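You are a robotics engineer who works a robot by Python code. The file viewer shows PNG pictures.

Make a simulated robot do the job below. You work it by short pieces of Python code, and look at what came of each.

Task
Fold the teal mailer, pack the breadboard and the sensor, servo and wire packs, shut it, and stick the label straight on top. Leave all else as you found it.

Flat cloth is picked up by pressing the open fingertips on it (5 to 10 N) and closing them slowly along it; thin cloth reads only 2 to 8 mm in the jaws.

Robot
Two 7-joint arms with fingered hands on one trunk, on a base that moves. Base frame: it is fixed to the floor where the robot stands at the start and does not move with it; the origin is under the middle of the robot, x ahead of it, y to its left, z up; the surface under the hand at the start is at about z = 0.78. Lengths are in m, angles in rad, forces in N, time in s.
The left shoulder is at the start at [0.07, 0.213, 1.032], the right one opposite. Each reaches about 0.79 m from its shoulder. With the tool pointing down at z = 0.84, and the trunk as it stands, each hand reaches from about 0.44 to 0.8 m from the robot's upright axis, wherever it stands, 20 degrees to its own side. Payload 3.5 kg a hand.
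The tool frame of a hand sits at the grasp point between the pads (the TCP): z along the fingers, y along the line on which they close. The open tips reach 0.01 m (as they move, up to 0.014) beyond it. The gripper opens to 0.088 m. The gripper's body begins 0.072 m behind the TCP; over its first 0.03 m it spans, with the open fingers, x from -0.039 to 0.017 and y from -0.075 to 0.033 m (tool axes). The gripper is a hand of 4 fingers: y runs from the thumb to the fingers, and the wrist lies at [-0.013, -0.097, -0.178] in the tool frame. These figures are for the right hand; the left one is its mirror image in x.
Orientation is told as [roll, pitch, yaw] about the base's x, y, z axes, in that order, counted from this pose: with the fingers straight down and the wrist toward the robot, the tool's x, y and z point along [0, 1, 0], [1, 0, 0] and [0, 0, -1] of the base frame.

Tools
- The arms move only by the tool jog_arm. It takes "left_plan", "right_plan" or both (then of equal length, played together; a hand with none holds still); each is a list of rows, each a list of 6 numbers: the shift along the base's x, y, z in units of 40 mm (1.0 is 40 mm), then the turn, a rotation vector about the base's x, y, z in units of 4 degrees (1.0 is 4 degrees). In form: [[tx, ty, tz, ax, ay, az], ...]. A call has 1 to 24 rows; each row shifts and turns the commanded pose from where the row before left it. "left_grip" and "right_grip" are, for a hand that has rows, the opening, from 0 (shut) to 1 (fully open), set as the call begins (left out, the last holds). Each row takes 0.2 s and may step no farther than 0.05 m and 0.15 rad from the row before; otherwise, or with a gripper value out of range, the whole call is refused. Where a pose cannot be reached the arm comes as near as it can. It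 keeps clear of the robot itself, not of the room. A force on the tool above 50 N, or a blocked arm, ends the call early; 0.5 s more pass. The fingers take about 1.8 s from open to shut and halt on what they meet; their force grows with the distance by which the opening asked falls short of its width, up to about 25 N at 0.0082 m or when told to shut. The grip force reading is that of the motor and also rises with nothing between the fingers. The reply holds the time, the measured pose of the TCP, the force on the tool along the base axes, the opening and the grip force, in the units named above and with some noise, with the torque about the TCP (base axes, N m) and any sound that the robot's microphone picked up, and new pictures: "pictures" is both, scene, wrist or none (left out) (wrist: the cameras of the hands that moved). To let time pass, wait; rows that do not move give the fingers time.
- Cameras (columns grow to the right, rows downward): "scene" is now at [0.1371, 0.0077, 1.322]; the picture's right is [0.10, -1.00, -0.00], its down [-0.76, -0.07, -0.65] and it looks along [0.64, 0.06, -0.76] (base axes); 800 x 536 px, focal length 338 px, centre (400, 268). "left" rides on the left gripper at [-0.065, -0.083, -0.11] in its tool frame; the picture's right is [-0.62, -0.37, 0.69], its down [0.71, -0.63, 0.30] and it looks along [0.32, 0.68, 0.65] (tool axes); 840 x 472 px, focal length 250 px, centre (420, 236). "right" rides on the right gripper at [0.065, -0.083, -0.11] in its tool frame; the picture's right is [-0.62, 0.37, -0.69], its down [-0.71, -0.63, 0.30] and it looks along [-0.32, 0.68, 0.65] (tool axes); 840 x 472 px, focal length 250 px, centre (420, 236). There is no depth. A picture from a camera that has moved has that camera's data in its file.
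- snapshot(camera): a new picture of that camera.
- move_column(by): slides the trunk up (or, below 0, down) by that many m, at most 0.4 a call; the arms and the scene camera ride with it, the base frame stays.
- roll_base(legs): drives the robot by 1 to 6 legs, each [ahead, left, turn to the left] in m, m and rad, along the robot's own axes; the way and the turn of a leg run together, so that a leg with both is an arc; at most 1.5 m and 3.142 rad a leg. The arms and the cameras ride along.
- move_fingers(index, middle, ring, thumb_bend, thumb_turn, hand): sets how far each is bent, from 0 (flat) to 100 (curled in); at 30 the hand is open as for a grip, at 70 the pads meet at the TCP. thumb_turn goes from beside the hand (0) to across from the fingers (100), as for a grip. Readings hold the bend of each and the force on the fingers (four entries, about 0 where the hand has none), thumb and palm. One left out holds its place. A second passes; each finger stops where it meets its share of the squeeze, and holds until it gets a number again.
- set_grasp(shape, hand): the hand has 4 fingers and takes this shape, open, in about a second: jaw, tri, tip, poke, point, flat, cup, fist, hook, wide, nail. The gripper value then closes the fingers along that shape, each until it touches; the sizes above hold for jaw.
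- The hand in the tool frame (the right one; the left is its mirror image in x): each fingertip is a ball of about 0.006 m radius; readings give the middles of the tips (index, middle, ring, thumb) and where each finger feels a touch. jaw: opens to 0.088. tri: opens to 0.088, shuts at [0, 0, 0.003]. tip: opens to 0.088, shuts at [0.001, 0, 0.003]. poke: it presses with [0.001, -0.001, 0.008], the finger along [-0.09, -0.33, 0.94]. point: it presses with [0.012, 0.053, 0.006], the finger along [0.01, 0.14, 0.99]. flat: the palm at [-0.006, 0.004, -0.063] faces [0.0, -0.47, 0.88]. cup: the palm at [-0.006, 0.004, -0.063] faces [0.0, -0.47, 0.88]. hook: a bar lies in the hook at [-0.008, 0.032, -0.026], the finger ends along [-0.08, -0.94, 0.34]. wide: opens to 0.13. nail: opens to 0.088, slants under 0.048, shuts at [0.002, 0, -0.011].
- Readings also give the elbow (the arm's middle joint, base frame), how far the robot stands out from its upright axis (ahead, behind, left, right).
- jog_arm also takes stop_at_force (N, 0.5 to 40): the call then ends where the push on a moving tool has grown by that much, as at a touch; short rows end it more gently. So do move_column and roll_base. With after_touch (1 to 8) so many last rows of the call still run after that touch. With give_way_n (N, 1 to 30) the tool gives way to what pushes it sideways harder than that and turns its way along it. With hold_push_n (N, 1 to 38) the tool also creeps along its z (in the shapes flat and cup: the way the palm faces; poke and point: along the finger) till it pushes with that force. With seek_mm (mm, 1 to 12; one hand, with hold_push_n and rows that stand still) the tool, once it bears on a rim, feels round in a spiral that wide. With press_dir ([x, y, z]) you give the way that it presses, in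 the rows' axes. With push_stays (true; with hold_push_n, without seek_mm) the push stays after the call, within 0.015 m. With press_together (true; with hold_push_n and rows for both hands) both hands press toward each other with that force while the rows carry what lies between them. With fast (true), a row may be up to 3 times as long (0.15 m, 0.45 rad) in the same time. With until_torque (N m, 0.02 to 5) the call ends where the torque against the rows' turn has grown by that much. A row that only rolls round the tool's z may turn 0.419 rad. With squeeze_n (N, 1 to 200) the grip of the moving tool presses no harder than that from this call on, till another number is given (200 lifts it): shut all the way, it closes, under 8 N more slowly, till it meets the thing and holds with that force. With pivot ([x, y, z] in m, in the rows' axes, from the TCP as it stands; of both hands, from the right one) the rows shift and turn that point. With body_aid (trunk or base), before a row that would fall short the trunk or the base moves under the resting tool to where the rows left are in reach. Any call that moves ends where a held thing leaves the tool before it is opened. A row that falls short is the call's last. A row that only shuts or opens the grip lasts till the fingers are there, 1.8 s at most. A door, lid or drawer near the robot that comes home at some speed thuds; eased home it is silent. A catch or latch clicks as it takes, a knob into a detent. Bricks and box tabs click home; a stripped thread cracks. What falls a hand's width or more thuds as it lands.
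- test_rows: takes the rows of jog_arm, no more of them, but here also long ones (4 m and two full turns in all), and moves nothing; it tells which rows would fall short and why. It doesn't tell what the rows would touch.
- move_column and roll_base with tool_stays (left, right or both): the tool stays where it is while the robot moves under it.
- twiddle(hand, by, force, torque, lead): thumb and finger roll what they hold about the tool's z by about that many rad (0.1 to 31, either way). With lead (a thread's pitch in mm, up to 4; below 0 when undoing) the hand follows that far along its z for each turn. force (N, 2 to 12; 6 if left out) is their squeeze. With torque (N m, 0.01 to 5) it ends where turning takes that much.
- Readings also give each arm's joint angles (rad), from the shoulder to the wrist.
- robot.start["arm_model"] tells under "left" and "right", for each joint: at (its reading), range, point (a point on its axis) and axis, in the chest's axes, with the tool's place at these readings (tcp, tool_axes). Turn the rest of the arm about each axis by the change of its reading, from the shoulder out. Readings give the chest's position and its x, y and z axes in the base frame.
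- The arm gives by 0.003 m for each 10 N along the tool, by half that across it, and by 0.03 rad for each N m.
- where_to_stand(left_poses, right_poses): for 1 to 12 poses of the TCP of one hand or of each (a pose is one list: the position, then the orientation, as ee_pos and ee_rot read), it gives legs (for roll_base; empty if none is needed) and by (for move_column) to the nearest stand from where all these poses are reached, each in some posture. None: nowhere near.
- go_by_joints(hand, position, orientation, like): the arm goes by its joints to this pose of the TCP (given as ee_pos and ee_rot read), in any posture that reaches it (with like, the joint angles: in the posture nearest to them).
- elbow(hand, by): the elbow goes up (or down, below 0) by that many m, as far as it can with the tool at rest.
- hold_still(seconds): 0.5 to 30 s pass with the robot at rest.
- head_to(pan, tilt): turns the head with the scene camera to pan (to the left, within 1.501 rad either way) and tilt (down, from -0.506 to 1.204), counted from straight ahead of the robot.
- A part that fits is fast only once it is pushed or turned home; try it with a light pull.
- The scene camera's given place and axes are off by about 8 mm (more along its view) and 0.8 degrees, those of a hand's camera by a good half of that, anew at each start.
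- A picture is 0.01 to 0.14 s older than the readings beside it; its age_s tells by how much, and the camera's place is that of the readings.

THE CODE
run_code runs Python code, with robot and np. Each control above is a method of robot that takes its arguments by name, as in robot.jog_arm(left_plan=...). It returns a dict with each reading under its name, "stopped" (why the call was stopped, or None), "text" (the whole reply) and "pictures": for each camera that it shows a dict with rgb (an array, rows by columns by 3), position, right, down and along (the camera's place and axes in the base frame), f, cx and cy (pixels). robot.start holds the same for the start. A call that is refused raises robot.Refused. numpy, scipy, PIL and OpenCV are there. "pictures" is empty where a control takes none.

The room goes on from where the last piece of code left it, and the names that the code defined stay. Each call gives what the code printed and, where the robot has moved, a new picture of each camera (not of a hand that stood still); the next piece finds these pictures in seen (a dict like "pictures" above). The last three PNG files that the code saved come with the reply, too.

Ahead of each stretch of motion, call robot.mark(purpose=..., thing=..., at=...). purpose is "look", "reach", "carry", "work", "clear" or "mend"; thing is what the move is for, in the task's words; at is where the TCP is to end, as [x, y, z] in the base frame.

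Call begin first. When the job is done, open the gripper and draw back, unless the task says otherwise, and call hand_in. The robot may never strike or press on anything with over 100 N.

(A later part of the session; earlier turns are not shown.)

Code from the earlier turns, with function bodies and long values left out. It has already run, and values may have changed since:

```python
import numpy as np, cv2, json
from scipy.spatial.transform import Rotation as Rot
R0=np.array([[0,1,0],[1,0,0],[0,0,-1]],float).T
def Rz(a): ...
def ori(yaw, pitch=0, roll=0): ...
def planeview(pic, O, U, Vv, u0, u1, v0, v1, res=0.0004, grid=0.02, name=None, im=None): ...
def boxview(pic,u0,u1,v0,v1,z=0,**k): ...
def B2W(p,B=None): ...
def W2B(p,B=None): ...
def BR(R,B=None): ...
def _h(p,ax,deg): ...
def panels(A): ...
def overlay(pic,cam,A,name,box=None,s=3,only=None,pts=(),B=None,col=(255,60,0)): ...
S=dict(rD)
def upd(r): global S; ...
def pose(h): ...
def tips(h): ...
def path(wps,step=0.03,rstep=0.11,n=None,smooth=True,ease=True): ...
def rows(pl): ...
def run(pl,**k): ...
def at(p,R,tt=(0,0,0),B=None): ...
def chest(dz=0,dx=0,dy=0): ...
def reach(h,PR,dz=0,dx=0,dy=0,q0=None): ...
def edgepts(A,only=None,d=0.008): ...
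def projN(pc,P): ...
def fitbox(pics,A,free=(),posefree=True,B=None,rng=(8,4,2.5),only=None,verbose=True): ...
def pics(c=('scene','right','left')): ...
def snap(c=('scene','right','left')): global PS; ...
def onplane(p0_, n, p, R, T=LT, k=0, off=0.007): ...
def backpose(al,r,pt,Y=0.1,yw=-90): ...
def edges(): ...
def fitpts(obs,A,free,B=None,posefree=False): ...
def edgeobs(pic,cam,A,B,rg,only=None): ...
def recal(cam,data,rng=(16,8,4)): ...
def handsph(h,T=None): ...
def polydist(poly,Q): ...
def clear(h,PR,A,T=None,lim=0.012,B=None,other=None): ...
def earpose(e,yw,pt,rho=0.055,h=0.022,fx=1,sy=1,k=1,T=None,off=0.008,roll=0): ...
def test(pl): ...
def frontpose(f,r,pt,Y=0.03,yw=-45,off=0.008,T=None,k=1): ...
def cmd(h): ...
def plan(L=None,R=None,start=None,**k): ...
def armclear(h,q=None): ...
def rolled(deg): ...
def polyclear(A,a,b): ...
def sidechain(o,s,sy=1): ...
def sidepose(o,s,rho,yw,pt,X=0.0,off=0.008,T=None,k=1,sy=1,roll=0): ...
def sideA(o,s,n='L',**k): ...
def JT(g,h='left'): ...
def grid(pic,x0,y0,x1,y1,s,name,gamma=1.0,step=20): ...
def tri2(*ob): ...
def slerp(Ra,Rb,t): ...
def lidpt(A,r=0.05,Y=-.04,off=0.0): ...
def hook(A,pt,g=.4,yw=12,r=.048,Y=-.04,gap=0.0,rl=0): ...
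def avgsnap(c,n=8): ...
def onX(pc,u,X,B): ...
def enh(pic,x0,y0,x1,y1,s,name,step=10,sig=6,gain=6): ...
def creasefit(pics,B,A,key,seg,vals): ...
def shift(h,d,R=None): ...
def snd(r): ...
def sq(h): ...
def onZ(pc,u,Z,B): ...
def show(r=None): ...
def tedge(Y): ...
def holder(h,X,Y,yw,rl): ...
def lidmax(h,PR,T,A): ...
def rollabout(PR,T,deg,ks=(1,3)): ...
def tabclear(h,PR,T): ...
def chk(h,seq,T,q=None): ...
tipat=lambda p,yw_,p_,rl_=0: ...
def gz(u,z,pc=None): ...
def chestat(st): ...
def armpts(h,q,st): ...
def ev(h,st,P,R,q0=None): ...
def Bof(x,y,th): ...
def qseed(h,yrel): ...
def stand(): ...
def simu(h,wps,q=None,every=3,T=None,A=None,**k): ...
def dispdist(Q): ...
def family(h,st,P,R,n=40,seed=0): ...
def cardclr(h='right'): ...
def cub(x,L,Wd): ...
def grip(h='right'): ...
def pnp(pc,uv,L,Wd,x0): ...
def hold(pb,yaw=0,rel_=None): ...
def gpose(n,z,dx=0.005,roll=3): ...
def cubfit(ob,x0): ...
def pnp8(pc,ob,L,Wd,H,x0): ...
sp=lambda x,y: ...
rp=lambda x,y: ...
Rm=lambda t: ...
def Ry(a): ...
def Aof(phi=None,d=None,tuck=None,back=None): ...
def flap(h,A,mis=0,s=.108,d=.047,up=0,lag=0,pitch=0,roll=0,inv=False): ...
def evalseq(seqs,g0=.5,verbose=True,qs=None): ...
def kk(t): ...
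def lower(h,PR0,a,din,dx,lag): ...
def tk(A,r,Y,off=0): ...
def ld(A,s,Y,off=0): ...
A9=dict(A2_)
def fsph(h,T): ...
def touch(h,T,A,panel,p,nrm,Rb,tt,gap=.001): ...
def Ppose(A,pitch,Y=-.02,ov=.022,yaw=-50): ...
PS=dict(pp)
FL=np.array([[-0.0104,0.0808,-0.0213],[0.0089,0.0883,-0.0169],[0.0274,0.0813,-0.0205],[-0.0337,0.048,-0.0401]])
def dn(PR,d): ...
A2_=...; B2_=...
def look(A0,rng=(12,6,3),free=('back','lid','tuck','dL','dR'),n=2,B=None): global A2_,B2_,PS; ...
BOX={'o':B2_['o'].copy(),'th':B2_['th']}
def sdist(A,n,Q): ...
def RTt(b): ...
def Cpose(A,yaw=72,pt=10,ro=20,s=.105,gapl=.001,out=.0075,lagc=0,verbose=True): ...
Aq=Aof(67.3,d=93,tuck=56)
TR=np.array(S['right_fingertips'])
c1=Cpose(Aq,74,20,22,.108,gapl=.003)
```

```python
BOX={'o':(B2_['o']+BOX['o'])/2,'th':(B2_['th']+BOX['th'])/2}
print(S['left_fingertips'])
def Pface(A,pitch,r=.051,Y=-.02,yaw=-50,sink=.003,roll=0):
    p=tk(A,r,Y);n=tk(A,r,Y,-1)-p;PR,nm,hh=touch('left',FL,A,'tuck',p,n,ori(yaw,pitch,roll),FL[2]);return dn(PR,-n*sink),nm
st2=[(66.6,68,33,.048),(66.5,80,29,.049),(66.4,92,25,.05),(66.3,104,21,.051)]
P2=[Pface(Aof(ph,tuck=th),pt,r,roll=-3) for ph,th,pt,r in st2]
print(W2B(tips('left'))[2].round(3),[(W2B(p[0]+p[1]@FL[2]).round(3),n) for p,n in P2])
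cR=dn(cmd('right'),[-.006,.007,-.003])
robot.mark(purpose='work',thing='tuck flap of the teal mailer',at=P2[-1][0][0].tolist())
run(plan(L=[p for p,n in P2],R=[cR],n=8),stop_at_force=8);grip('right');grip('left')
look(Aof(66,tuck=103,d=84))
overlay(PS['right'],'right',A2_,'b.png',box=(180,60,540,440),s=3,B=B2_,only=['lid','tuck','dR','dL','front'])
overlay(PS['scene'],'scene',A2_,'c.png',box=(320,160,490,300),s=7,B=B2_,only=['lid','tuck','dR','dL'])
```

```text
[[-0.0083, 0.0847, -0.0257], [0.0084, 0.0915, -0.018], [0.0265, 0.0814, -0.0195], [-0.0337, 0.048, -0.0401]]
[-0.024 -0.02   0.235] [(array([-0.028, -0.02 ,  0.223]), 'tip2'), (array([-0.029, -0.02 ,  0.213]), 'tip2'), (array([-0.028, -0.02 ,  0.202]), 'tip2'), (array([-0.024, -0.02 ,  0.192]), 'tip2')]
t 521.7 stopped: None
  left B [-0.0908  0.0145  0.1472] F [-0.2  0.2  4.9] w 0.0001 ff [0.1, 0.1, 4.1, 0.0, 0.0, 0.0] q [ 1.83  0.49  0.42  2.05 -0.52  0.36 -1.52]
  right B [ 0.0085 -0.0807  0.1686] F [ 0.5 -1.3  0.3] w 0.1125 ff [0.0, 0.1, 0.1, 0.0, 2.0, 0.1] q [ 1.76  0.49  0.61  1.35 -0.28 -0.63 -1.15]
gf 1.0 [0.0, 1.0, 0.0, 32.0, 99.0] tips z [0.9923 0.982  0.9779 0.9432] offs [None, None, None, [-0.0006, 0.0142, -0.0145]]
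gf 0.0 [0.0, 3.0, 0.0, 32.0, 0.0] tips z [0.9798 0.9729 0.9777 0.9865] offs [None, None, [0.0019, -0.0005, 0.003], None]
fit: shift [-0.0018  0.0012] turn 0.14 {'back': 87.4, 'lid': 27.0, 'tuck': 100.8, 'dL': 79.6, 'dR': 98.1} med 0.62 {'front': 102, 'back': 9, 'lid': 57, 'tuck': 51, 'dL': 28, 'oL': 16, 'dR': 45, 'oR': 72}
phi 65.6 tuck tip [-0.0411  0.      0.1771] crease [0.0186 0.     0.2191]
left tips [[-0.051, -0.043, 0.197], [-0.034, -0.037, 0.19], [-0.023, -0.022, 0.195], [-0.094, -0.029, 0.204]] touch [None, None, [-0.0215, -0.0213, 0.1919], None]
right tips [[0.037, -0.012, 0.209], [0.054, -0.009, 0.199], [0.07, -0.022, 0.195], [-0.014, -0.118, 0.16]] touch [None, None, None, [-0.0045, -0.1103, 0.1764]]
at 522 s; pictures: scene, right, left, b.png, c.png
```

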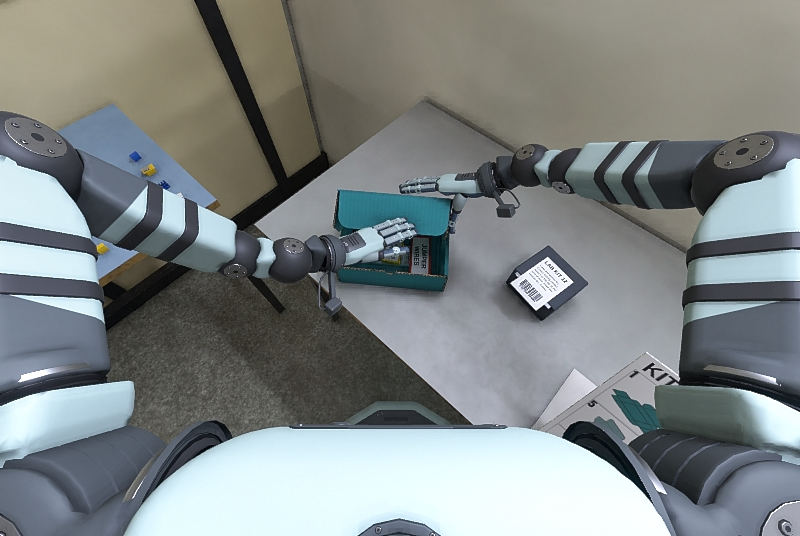

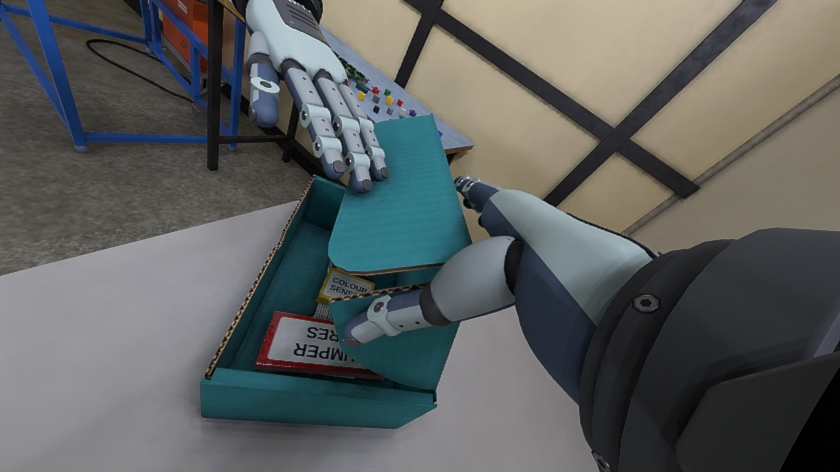

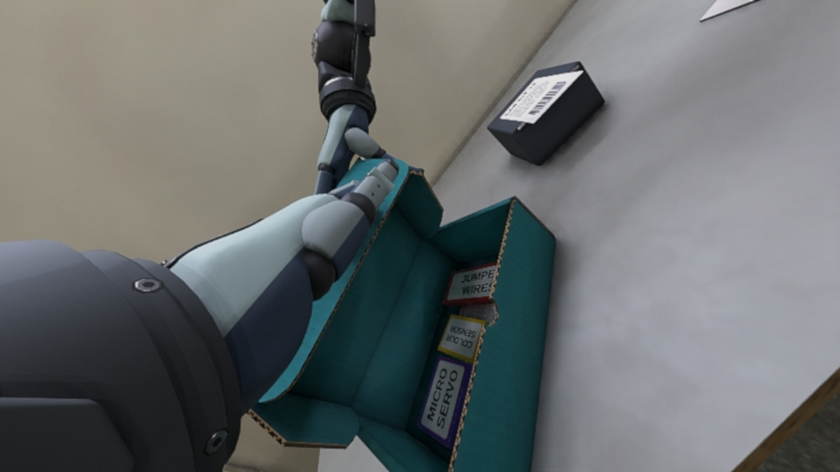

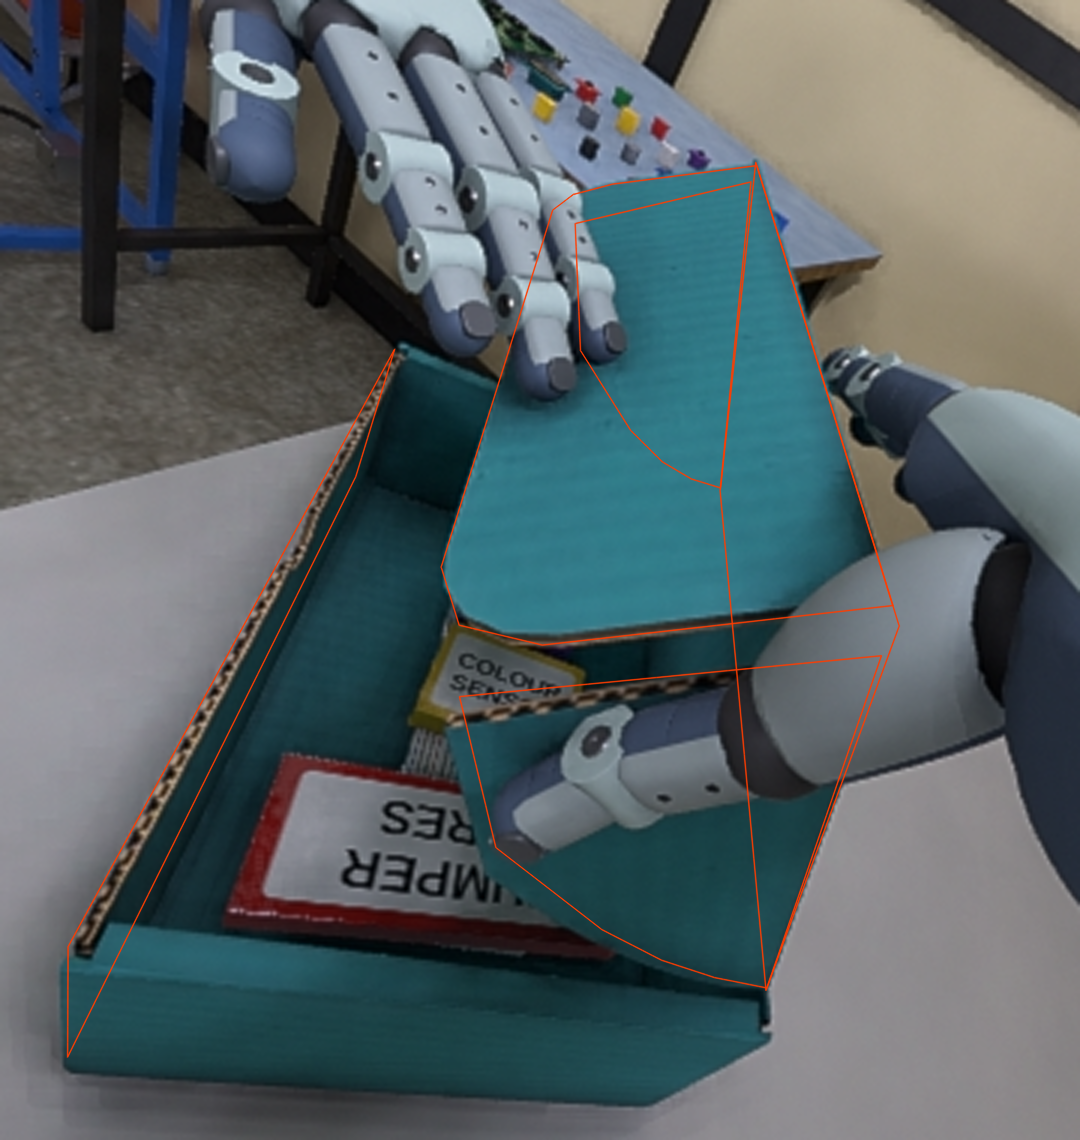

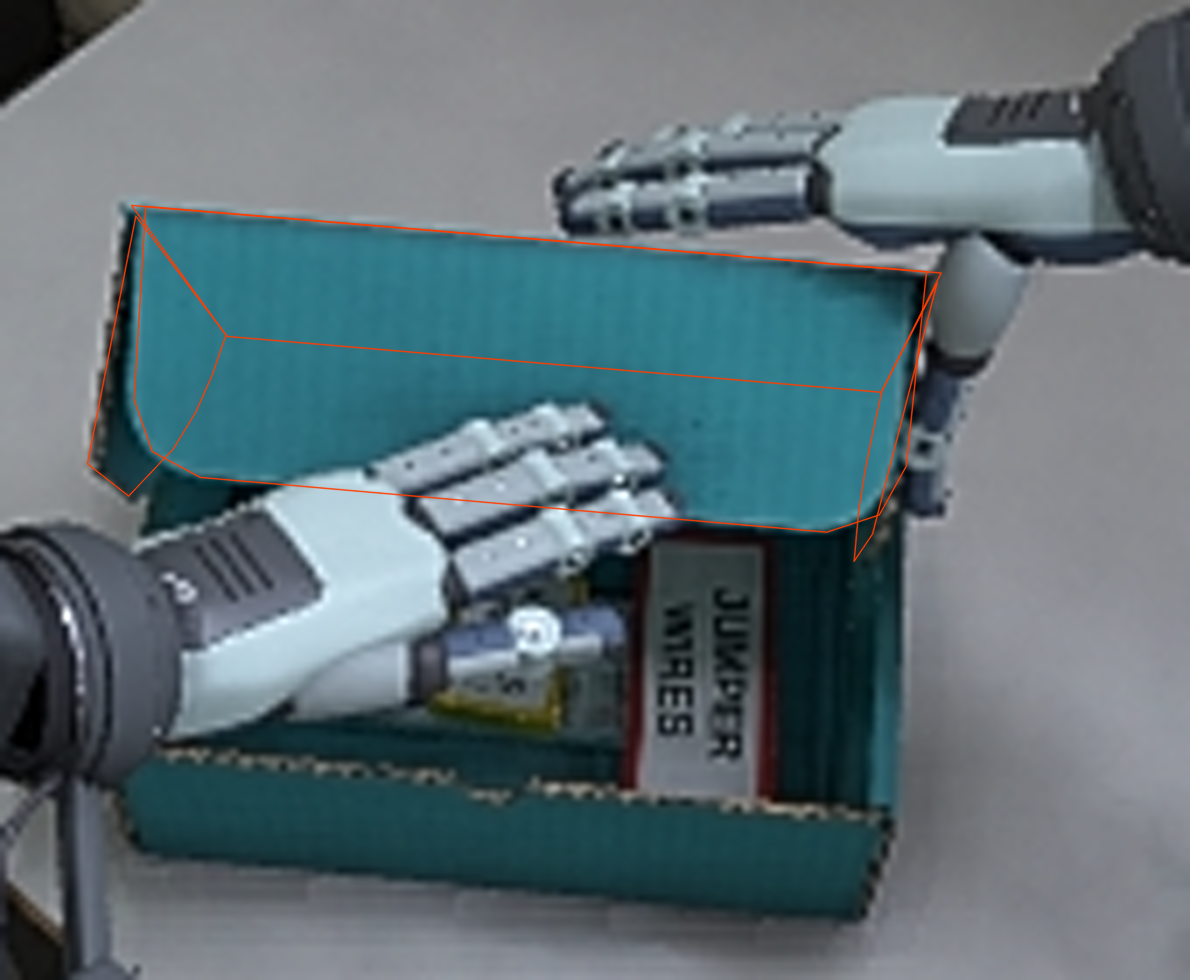

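```python
BOX={'o':(B2_['o']+BOX['o'])/2,'th':(B2_['th']+BOX['th'])/2};A9.update(back=87.8)
Aq=Aof(66,d=95,tuck=58);A0=dict(Aq,dL=80)
Rd=ori(-80,18)
def dpt(A,s,d,out=0,n='dL'): return (panels(A)[1][n]@[.157+s,(1 if n=='dL' else -1)*(.112+d),-out,1])[:3]
pD=dpt(Aq,.102,.042);nD=dpt(Aq,.102,.042,1)-pD
D1,nm,hh=touch('left',FL,Aq,'dL',pD,nD,Rd,FL[1]);print(nm,hh,W2B(D1[0]+D1[1]@FL[1]).round(3))
P,R=cmd('left');Rb0=Rz(BOX['th']).T@R
w=[at([-.036,-.012,.222],slerp(Rb0,Rd,.1),FL[2]),at([-.055,.05,.243],slerp(Rb0,Rd,.35),FL[2]),at([-.035,.15,.20],slerp(Rb0,Rd,.85),FL[1]),dn(D1,[-.002,.026,.004])]
pa=path([(P,R)]+w,step=.025)
evalseq({'left':[(p,A0,FL) for p in pa]})
pl=plan(L=w,step=.025);test(pl)
```

```text
nail1 0.010284868049228861 [0.001 0.119 0.154]
0 l [-0.09   0.014  0.146] m0.48 card 0.45 body 0.19 armbox 0.06 [ 1.8  0.5  0.4  2.  -0.5  0.4 -1.5] f2/tuck:11 tip2/tuck:12
1 l [-0.093  0.017  0.157] m0.45 card 0.45 body 0.19 armbox 0.06 [ 1.9  0.5  0.4  2.1 -0.5  0.3 -1.5] f2/tuck:0 tip2/tuck:1 f1/tuck:8 tip1/tuck:9
2 l [-0.101  0.026  0.175] m0.40 card 0.47 body 0.19 armbox 0.07 [ 2.   0.5  0.4  2.1 -0.5  0.3 -1.5] tip2/tuck:-5 tip1/tuck:-2 f2/tuck:0 f1/tuck:7 tip0/tuck:9
3 l [-0.109  0.045  0.186] m0.37 card 0.49 body 0.19 armbox 0.09 [ 2.   0.5  0.3  2.1 -0.5  0.2 -1.5] tip2/tuck:-2 tip1/tuck:-1
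4 l [-0.114  0.071  0.193] m0.37 card 0.51 body 0.20 armbox 0.11 [ 2.1  0.6  0.2  2.1 -0.6  0.1 -1.6] tip2/tuck:4 tip1/tuck:9
5 l [-0.114  0.095  0.196] m0.41 card 0.54 body 0.21 armbox 0.12 [ 2.1  0.6  0.1  2.1 -0.6 -0.  -1.6] tip2/tuck:7
6 l [-0.109  0.117  0.195] m0.48 card 0.56 body 0.21 armbox 0.13 [ 2.2  0.6  0.1  2.  -0.6 -0.2 -1.6] tip2/tuck:6 tip1/tuck:10
7 l [-0.1    0.141  0.19 ] m0.58 card 0.56 body 0.22 armbox 0.14 [ 2.1  0.6  0.   1.9 -0.6 -0.3 -1.6] tip2/tuck:2 tip1/tuck:3
8 l [-0.091  0.167  0.184] m0.70 card 0.56 body 0.22 armbox 0.15 [ 2.1  0.7  0.   1.8 -0.7 -0.4 -1.6] tip1/tuck:-3 tip2/tuck:1
9 l [-0.081  0.19   0.176] m0.78 card 0.56 body 0.23 armbox 0.16 [ 2.   0.7  0.   1.7 -0.7 -0.5 -1.6] tip1/tuck:11
10 l [-0.071  0.21   0.166] m0.75 card 0.56 body 0.23 armbox 0.18 [ 2.   0.7  0.1  1.5 -0.7 -0.6 -1.6] 
11 l [-0.064  0.223  0.156] m0.73 card 0.56 body 0.23 armbox 0.19 [ 1.9  0.7  0.1  1.4 -0.7 -0.7 -1.6] 
12 l [-0.051  0.228  0.142] m0.71 card 0.56 body 0.23 armbox 0.19 [ 1.8  0.7  0.2  1.3 -0.8 -0.8 -1.5] 
13 l [-0.032  0.224  0.123] m0.70 card 0.56 body 0.23 armbox 0.17 [ 1.6  0.7  0.3  1.1 -0.8 -0.9 -1.5] 
14 l [-0.023  0.221  0.114] m0.70 card 0.56 body 0.23 armbox 0.17 [ 1.6  0.6  0.4  1.  -0.8 -0.9 -1.5] 
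14 rows: ok
at 522 s; pictures: scene
```

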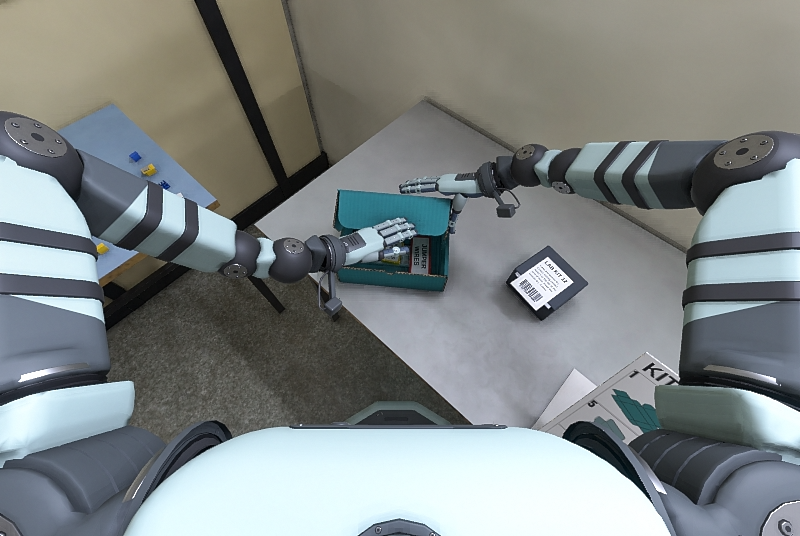

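```python
w=[at([-.036,-.012,.222],slerp(Rb0,Rd,.1),FL[2]),at([-.055,.05,.245],slerp(Rb0,Rd,.35),FL[2]),at([-.04,.145,.222],slerp(Rb0,Rd,.8),FL[1]),dn(D1,[-.002,.027,.008]),dn(D1,[0,.014,0])]
print([clear('left',p,A0,T=FL,lim=.006) for p in path([(P,R)]+w,step=.025)])
robot.mark(purpose='work',thing='left dust flap of the teal mailer',at=D1[0].tolist())
pl=plan(L=w,step=.025);pl['left_plan']+=rows(path([w[-1],D1],n=3,ease=False))
run(pl);grip('left');grip('right')
look(Aof(66,tuck=58,d=93))
overlay(PS['left'],'left',A2_,'a.png',box=(330,100,700,470),s=3,B=B2_,only=['lid','tuck','dL','oL','front'])
overlay(PS['scene'],'scene',A2_,'c.png',box=(310,160,480,300),s=7,B=B2_,only=['lid','tuck','dR','dL'])
```

```text
['', 'f2/tuck:1 tip2/tuck:1', 'tip2/tuck:-5 tip1/tuck:-2 f2/tuck:0', 'tip2/tuck:-1 tip1/tuck:-1', 'tip2/tuck:6', '', '', '', 'tip1/tuck:4', '', '', '', '', '', '', '']
t 525.9 stopped: None
  left B [-0.0207  0.1961  0.1066] F [-0.8  1.4 -0.2] w 0.0001 ff [0.1, 1.6, 0.1, 0.0, 0.0, 0.0] q [ 1.62  0.62  0.42  1.12 -0.61 -0.85 -1.6 ]
  right B [ 0.0086 -0.0794  0.1672] F [-0.2 -1.6 -0.3] w 0.1153 ff [0.1, 0.0, 0.0, 0.1, 1.6, 0.0] q [ 1.76  0.5   0.61  1.36 -0.28 -0.62 -1.15]
gf 0.0 [0.0, 1.0, 0.0, 32.0, 0.0] tips z [0.9332 0.9308 0.9318 0.9421] offs [None, [-0.0027, 0.0054, 0.001], None, None]
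gf 1.2 [0.0, 1.0, 0.0, 24.0, 100.0] tips z [0.9898 0.9805 0.9763 0.9411] offs [None, None, None, [0.0022, 0.0153, -0.0118]]
fit: shift [0.0004 0.0052] turn -1.51 {'back': 89.5, 'lid': 21.8, 'tuck': 50.6, 'dL': 98.5, 'dR': 86.6} med 0.98 {'front': 113, 'back': 30, 'lid': 76, 'tuck': 94, 'dL': 25, 'oL': 60, 'dR': 60, 'oR': 91}
phi 68.7 tuck tip [-0.0461  0.      0.2451] crease [0.0233 0.     0.2224]
left tips [[-0.021, 0.119, 0.15], [-0.001, 0.113, 0.148], [0.015, 0.125, 0.149], [-0.052, 0.15, 0.159]] touch [None, [-0.0023, 0.1068, 0.1486], None, None]
right tips [[0.035, -0.014, 0.207], [0.053, -0.01, 0.198], [0.068, -0.023, 0.194], [-0.008, -0.127, 0.158]] touch [None, None, None, [-0.0012, -0.116, 0.1731]]
at 526 s; pictures: scene, left, a.png, c.png
```

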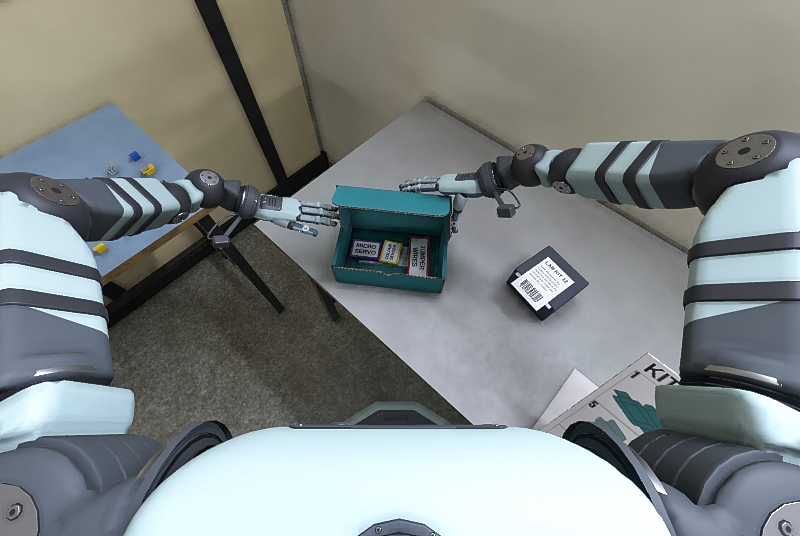

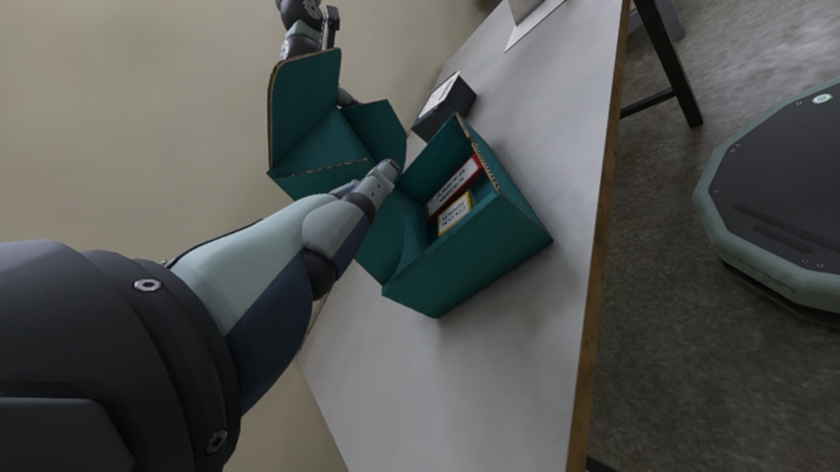

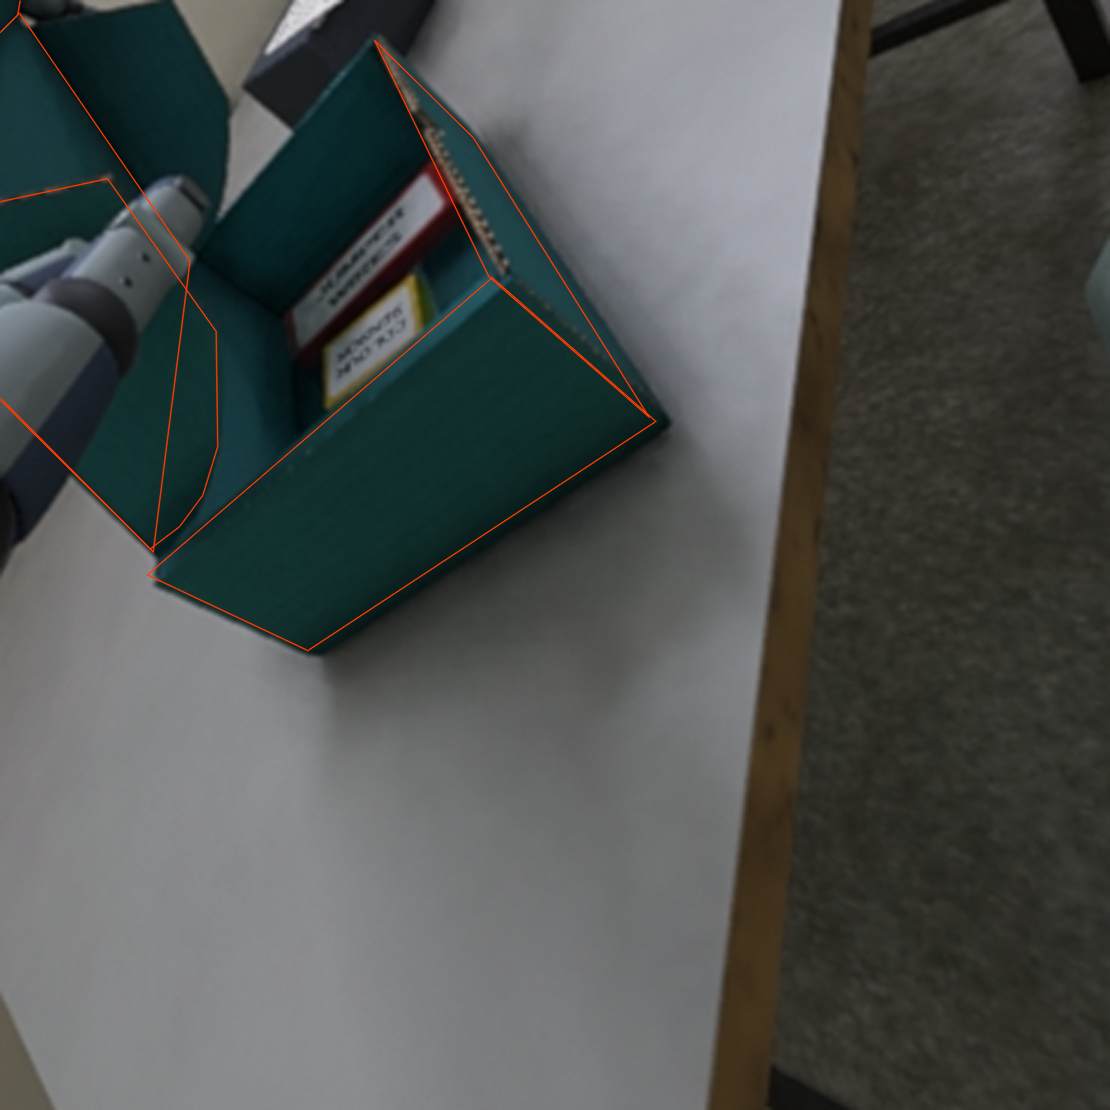

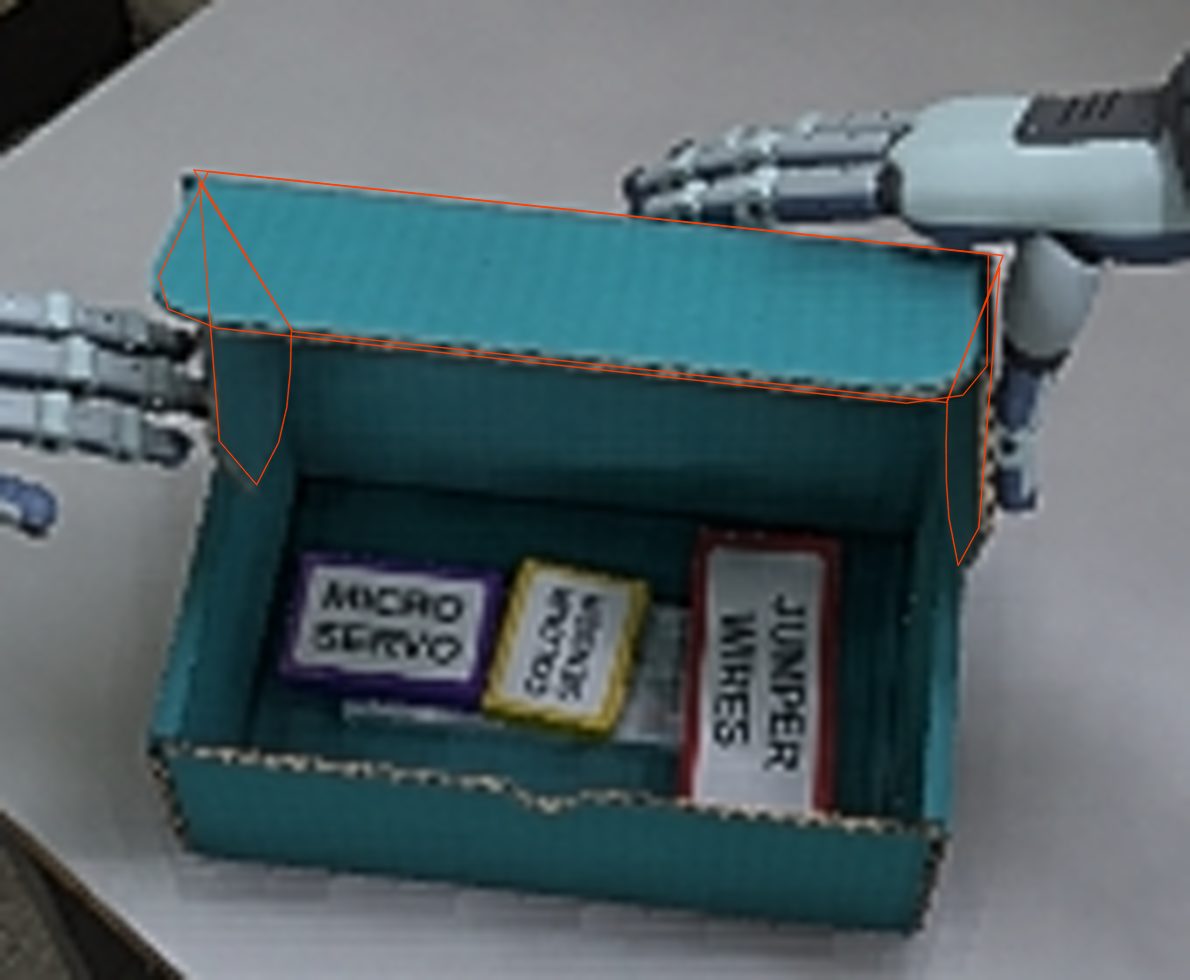

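```python
BOX={'o':B2_['o'].copy(),'th':B2_['th']};A9.update(back=88.5)
Hh=np.array([.079+.078*np.cos(np.radians(88.5)),0,.078])
def rotH(PR,a,d=(0,0,0),lag=0):
    p=W2B(PR[0]);Rb=Rz(BOX['th']).T@PR[1];return at(Hh+Ry(-a)@(p+np.array(d)-Hh),Ry(-(a-lag))@Rb)
cL=cmd('left');cR=cmd('right')
wR=[rotH(cR,a,[-.004,.0085,-.001]) for a in [0,0.5,4,8,12,16]];wL=[rotH(cL,a,[0,.001,0],a*.5) for a in [0,0.5,4,8,12,16]]
pl={'right_plan':rows([cR,(0.5*(cR[0]+wR[0][0]),cR[1])]+wR),'left_plan':rows([cL,cL]+wL)}
robot.mark(purpose='work',thing='lid of the teal mailer',at=wR[-1][0].tolist())
if test(pl):
    run(pl,stop_at_force=5);grip('left');grip('right')
    look(Aof(52,tuck=52,d=93))
    overlay(PS['left'],'left',A2_,'a.png',box=(240,30,620,370),s=3,B=B2_,only=['lid','tuck','dL','dR','oL','front'])
    overlay(PS['right'],'right',A2_,'b.png',box=(180,60,540,440),s=3,B=B2_,only=['lid','tuck','dR','dL','front'])
```

```text
7 rows: ok
t 528.5 stopped: None
  left B [-0.0301  0.192   0.0787] F [-0.6  1.1  0.1] w 0.0001 ff [0.0, 1.9, 0.0, 0.0, 0.0, 0.0] q [ 1.53  0.63  0.4   1.13 -0.69 -0.73 -1.73]
  right B [-0.0143 -0.0761  0.1426] F [ 1.5 -1.5  0.6] w 0.1152 ff [1.8, 0.0, 0.0, 0.1, 2.7, 0.1] q [ 1.8   0.52  0.51  1.63 -0.36 -0.25 -1.44]
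gf 0.0 [0.0, 0.0, 0.0, 32.0, 0.0] tips z [0.9057 0.9086 0.9093 0.9102] offs [None, [-0.004, 0.0067, 0.0013], None, None]
gf 2.0 [1.0, 1.0, 0.0, 24.0, 93.0] tips z [0.9698 0.9669 0.9671 0.9135] offs [[0.0022, -0.0014, 0.0022], None, None, [-0.0019, 0.0156, -0.0132]]
fit: shift [-0.0066  0.0051] turn -2.93 {'back': 89.0, 'lid': 37.2, 'tuck': 50.1, 'dL': 94.4, 'dR': 91.6} med 0.52 {'front': 145, 'back': 39, 'lid': 105, 'tuck': 106, 'dL': 37, 'oL': 58, 'dR': 39, 'oR': 60}
phi 53.7 tuck tip [-0.0842  0.      0.2076] crease [-0.0114  0.      0.203 ]
left tips [[-0.03, 0.114, 0.123], [-0.009, 0.109, 0.126], [0.006, 0.122, 0.127], [-0.064, 0.144, 0.127]] touch [None, [-0.0114, 0.1017, 0.1262], None, None]
right tips [[0.005, -0.012, 0.187], [0.025, -0.006, 0.184], [0.042, -0.018, 0.184], [-0.032, -0.122, 0.131]] touch [[0.0027, -0.0117, 0.1847], None, None, [-0.0267, -0.1126, 0.1477]]
at 529 s; pictures: scene, right, left, a.png, b.png
```

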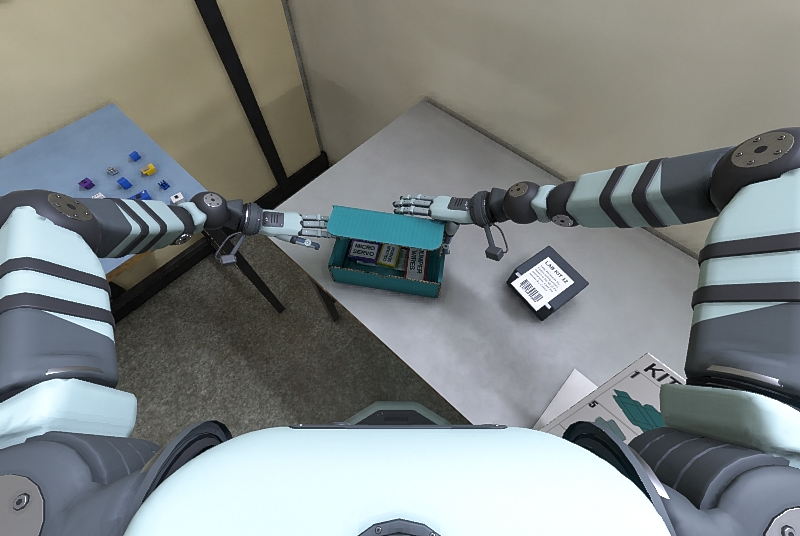

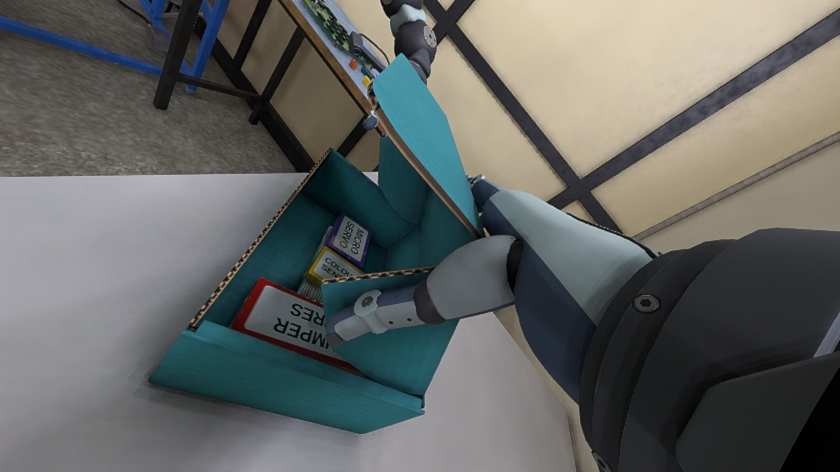

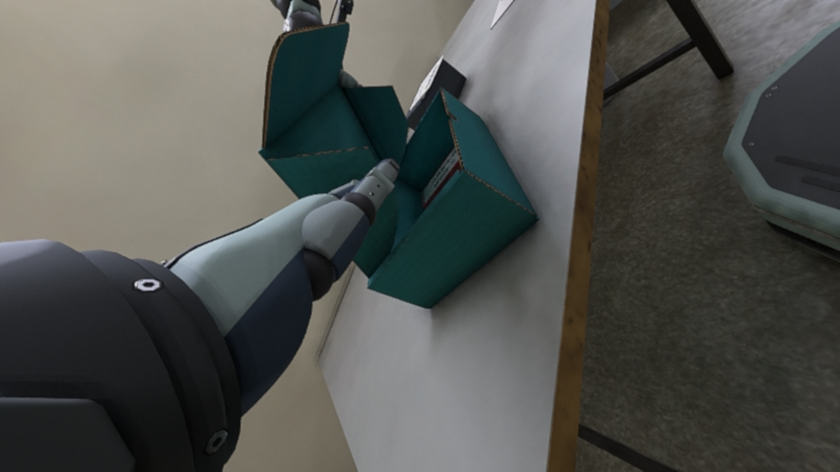

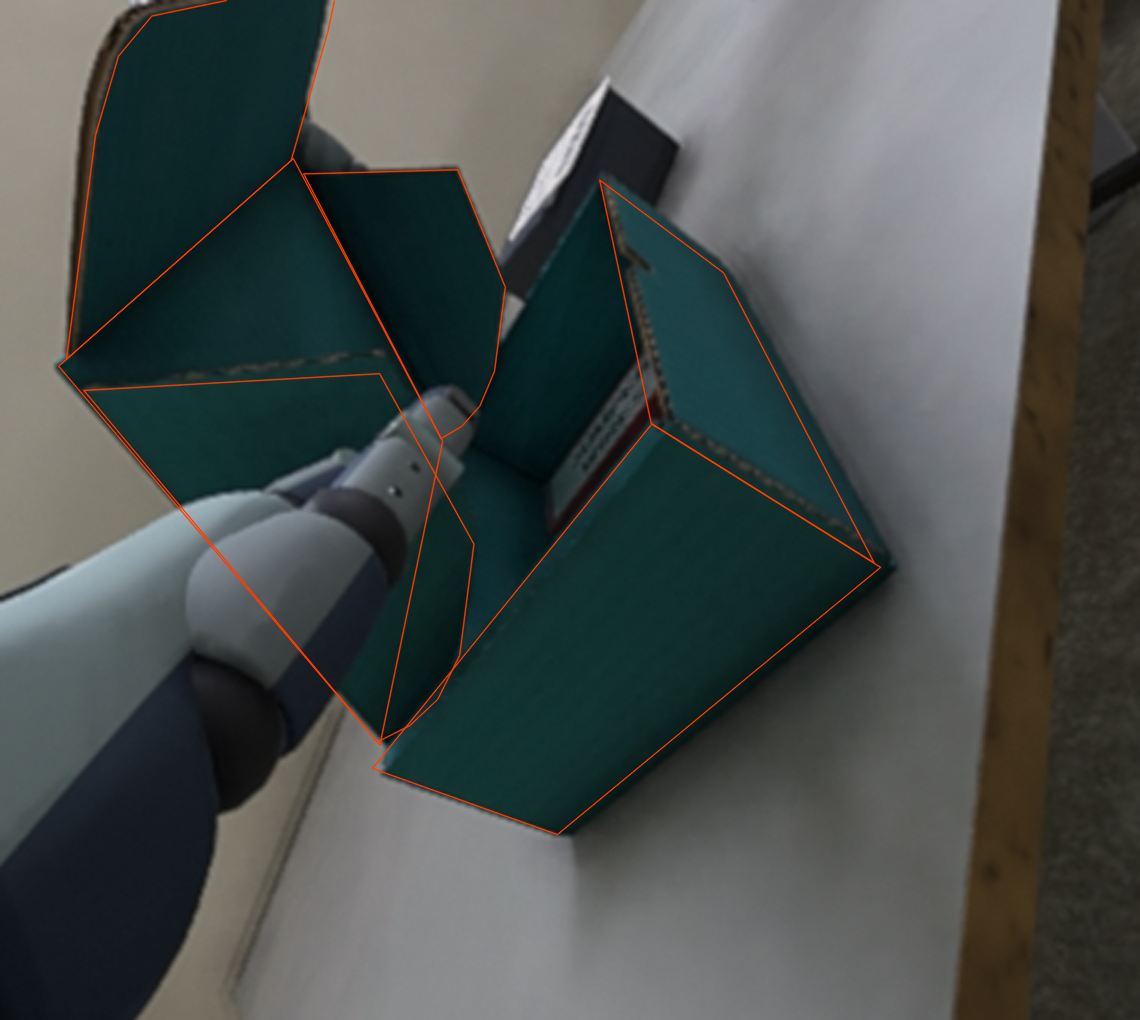

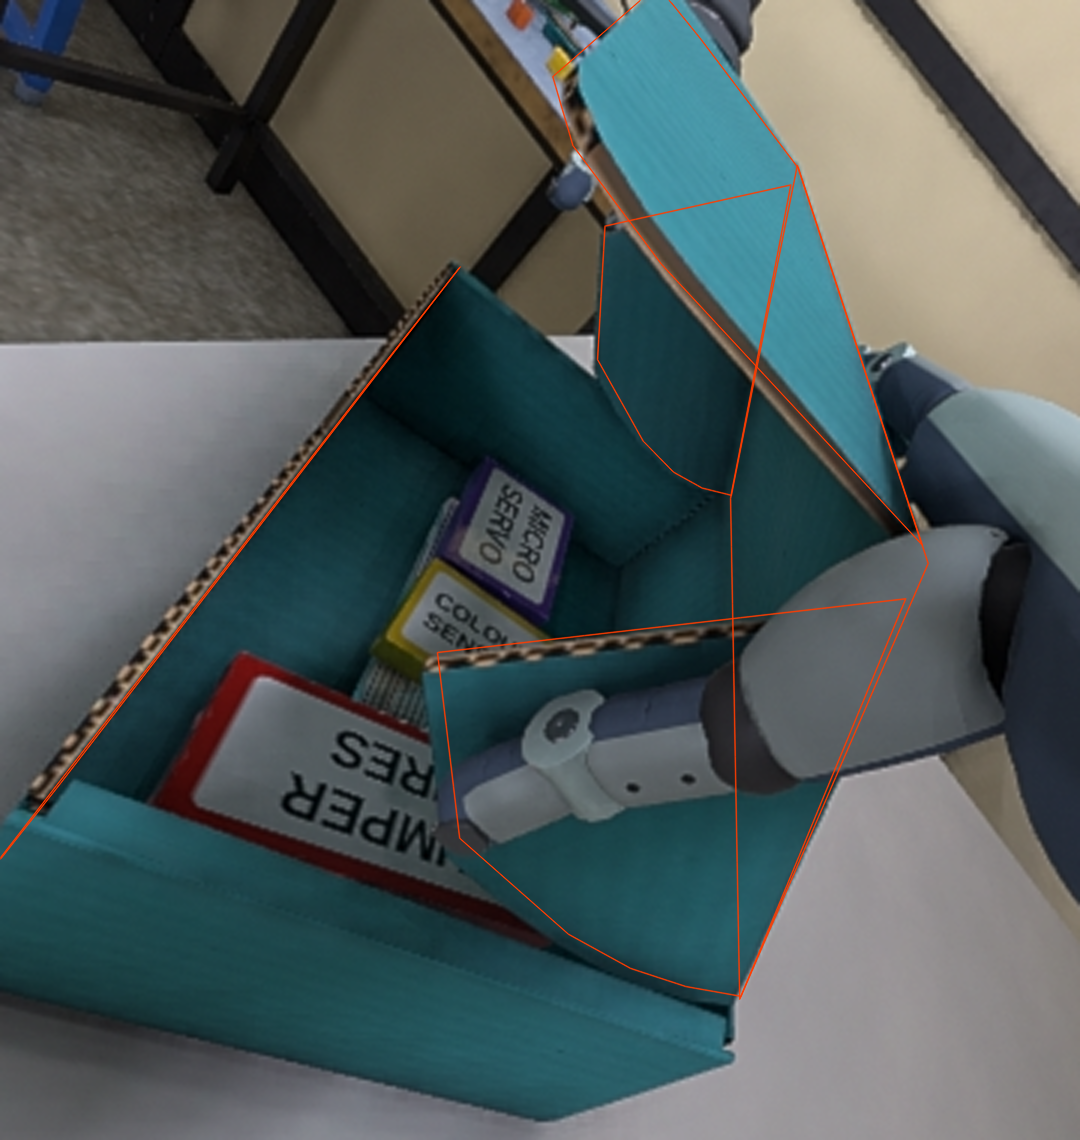

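```python
BOX={'o':B2_['o'].copy(),'th':B2_['th']};A9.update(back=88.5);print(BOX,np.degrees(BOX['th']))
TR=np.array(S['right_fingertips']);print(TR,Rot.from_matrix(Rz(BOX['th']).T@pose('right')[1]@R0.T).as_euler('ZXY',degrees=True))
def Qpose(A,s,Y,Rb,sink=.002):
    p=ld(A,s,Y);n=ld(A,s,Y,-1)-p;PR,nm,hh=touch('right',TR,A,'lid',p,n,Rb,TR[0]);return dn(PR,-n*sink),nm
cR=cmd('right');Rq0=Rz(BOX['th']).T@cR[1];Rq1=ori(86,2);print(sdist(Aof(53.7),'lid',W2B(tips('right')))[:3].round(4)-[.157,0,0])
stQ=[(51,.125,-.015,.25),(48,.115,-.02,.55),(45,.104,-.025,.85),(43,.097,-.028,1)]
wR=[Qpose(Aof(ph),s,Y,slerp(Rq0,Rq1,t))[0] for ph,s,Y,t in stQ]
for (ph,s,Y,t),p in zip(stQ,wR): print(ph,W2B(p[0]+p[1]@TR[3]).round(3),reach('right',p)[0],clear('right',p,Aof(ph,d=88,tuck=50),T=TR))
for ph in [35,22,10,0]:
    p,nm=Qpose(Aof(ph),.092,-.03,Rq1);print(ph,nm,reach('right',p)[0],clear('right',p,Aof(ph,d=89,tuck=95),T=TR))
cL=cmd('left');Rl0=Rz(BOX['th']).T@cL[1]
P0_,nm=Pface(Aof(43,tuck=51),30,r=.05,Y=-.012,sink=0);print(nm,W2B(P0_[0]+P0_[1]@FL[2]).round(3));Rl1=ori(-50,30)
wL=[at([-.014,.138,.135],Rl0,FL[1]),at([-.06,.135,.212],slerp(Rl0,Rl1,.35),FL[1]),at([-.083,.04,.213],slerp(Rl0,Rl1,.85),FL[2]),dn(P0_,[0,0,.01])]
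n=13;pa=path([cL]+wL,n=n,step=.025);pb=path([cR]+wR,n=8,step=.01);pb+=[pb[-1]]*(n-8)
for i,(a,b) in enumerate(zip(pa,pb)):
    ph=max(43,53.7-10.7*i/8);print(i,reach('left',a)[0],clear('left',a,Aof(ph,d=88,tuck=50),T=FL,other=b))
pl={'left_plan':rows(pa),'right_plan':rows(pb)};test(pl)
```

```text
{'o': array([0.6021, 0.1991, 0.7828]), 'th': np.float64(0.5027353744700677)} 28.804615169063872
[[ 0.0099  0.0802 -0.0198]
 [-0.0086  0.089  -0.0159]
 [-0.0273  0.0816 -0.0206]
 [ 0.0188 -0.048  -0.0009]] [ 78.4863   5.9426 -17.9762]
[[ 0.1327 -0.0116 -0.0034]
 [ 0.1187 -0.0059 -0.0177]
 [ 0.1089 -0.0179 -0.0313]]
51 [-0.026 -0.131  0.13 ] 0.89 tip0/lid:-1 palm/lid:4 thb/lid:4 f0/lid:4 thb/dR:5 palm/tuck:5 f0/tuck:7
48 [-0.019 -0.141  0.128] 0.84 tip0/lid:-1 f0/lid:8 palm/lid:11 tip1/lid:11
45 [-0.01  -0.15   0.126] 0.79 tip0/lid:-1 tip1/lid:10 f0/lid:11
43 [-0.004 -0.155  0.124] 0.76 tip0/lid:-1 tip1/lid:9
35 tip0 0.76 tip0/lid:-1 tip1/lid:7
22 tip0 0.76 tip0/lid:-1 tip1/lid:3
10 tip1 0.75 tip1/lid:-1 tip0/lid:-1 tip2/lid:7
0 tip1 0.74 tip1/lid:-1 tip0/lid:3 tip2/lid:3
tip2 [-0.083 -0.012  0.184]
0 0.78 tip0/dL:-6 tip1/dL:-3 tip2/dL:4
1 0.77 tip1/dL:5 tip0/dL:8
2 0.76 
3 0.77 
4 0.80 
5 0.82 
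6 0.77 
7 0.66 
8 0.56 
9 0.46 
10 0.39 
11 0.36 
12 0.36 
13 0.37 tip2/tuck:10 tip1/tuck:12
13 rows: ok
at 529 s; pictures: scene
```

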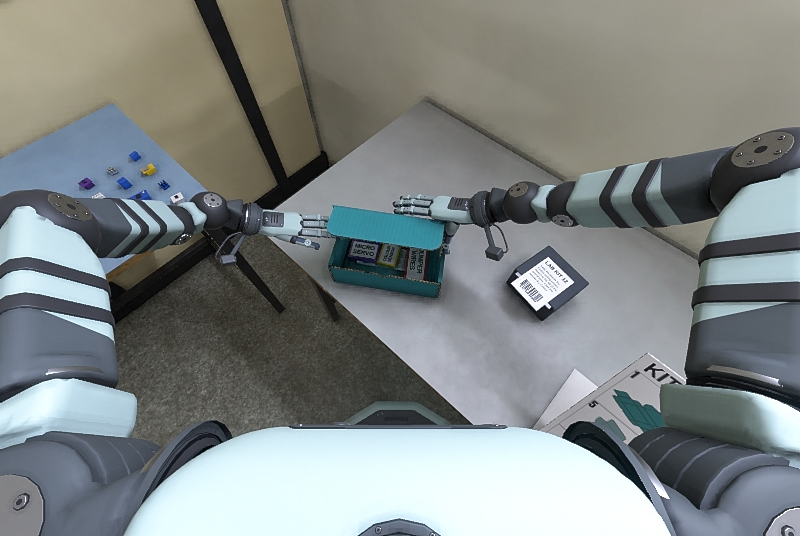

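```python
wR=[Qpose(Aof(ph),s,Y,slerp(Rq0,Rq1,t),sink=.0035)[0] for ph,s,Y,t in stQ]
pb=path([cR]+wR,n=8,step=.01);pb+=[pb[-1]]*(n-8)
robot.mark(purpose='reach',thing='tuck flap of the teal mailer',at=P0_[0].tolist())
run({'left_plan':rows(pa),'right_plan':rows(pb)});grip('left');grip('right')
look(Aof(43,tuck=50,d=88))
overlay(PS['left'],'left',A2_,'a.png',box=(240,100,640,470),s=3,B=B2_,only=['lid','tuck','dL','dR','oL','front'])
overlay(PS['right'],'right',A2_,'b.png',box=(140,20,540,400),s=3,B=B2_,only=['lid','tuck','dR','dL','front','oR'])
```

```text
t 529.8 stopped: stopped in row 4 (right hand): the held thing left the tool; the commanded pose is now the measured one
  left B [-0.0465  0.2151  0.1019] F [ 0.1 -0.5 -0.4] w 0.0001 ff [0.0, 0.1, 0.0, 0.1, 0.0, 0.1] q [ 1.62  0.73  0.37  1.21 -0.67 -0.76 -1.75]
  right B [ 0.0033 -0.0885  0.1359] F [ 1.3 -0.1  1.3] w 0.1122 ff [0.7, 0.1, 0.0, 0.0, 0.0, 0.1] q [ 1.83  0.48  0.48  1.61 -0.31 -0.26 -1.44]
gf 0.1 [0.0, 0.0, 0.0, 32.0, 0.0] tips z [0.9299 0.9313 0.9333 0.934 ] offs []
gf 0.2 [2.0, 1.0, 0.0, 32.0, 95.0] tips z [0.9557 0.9544 0.9559 0.9072] offs [[0.0027, -0.0027, 0.003], None, None, None]
fit: shift [-0.0077  0.0022] turn 1.09 {'back': 88.9, 'lid': 38.1, 'tuck': 50.3, 'dL': 90.5, 'dR': 87.0} med 0.74 {'front': 119, 'back': 35, 'lid': 125, 'tuck': 110, 'dL': 41, 'oL': 63, 'dR': 57, 'oR': 46}
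phi 53.0 tuck tip [-0.0858  0.      0.2052] crease [-0.0128  0.      0.2018]
left tips [[-0.031, 0.143, 0.147], [-0.011, 0.138, 0.149], [0.005, 0.151, 0.151], [-0.065, 0.172, 0.151]] touch []
right tips [[0.015, -0.018, 0.173], [0.036, -0.012, 0.172], [0.053, -0.024, 0.173], [-0.013, -0.131, 0.124]] touch [[0.0122, -0.0192, 0.1696], None, None, None]
at 530 s; pictures: scene, right, left, a.png, b.png
```

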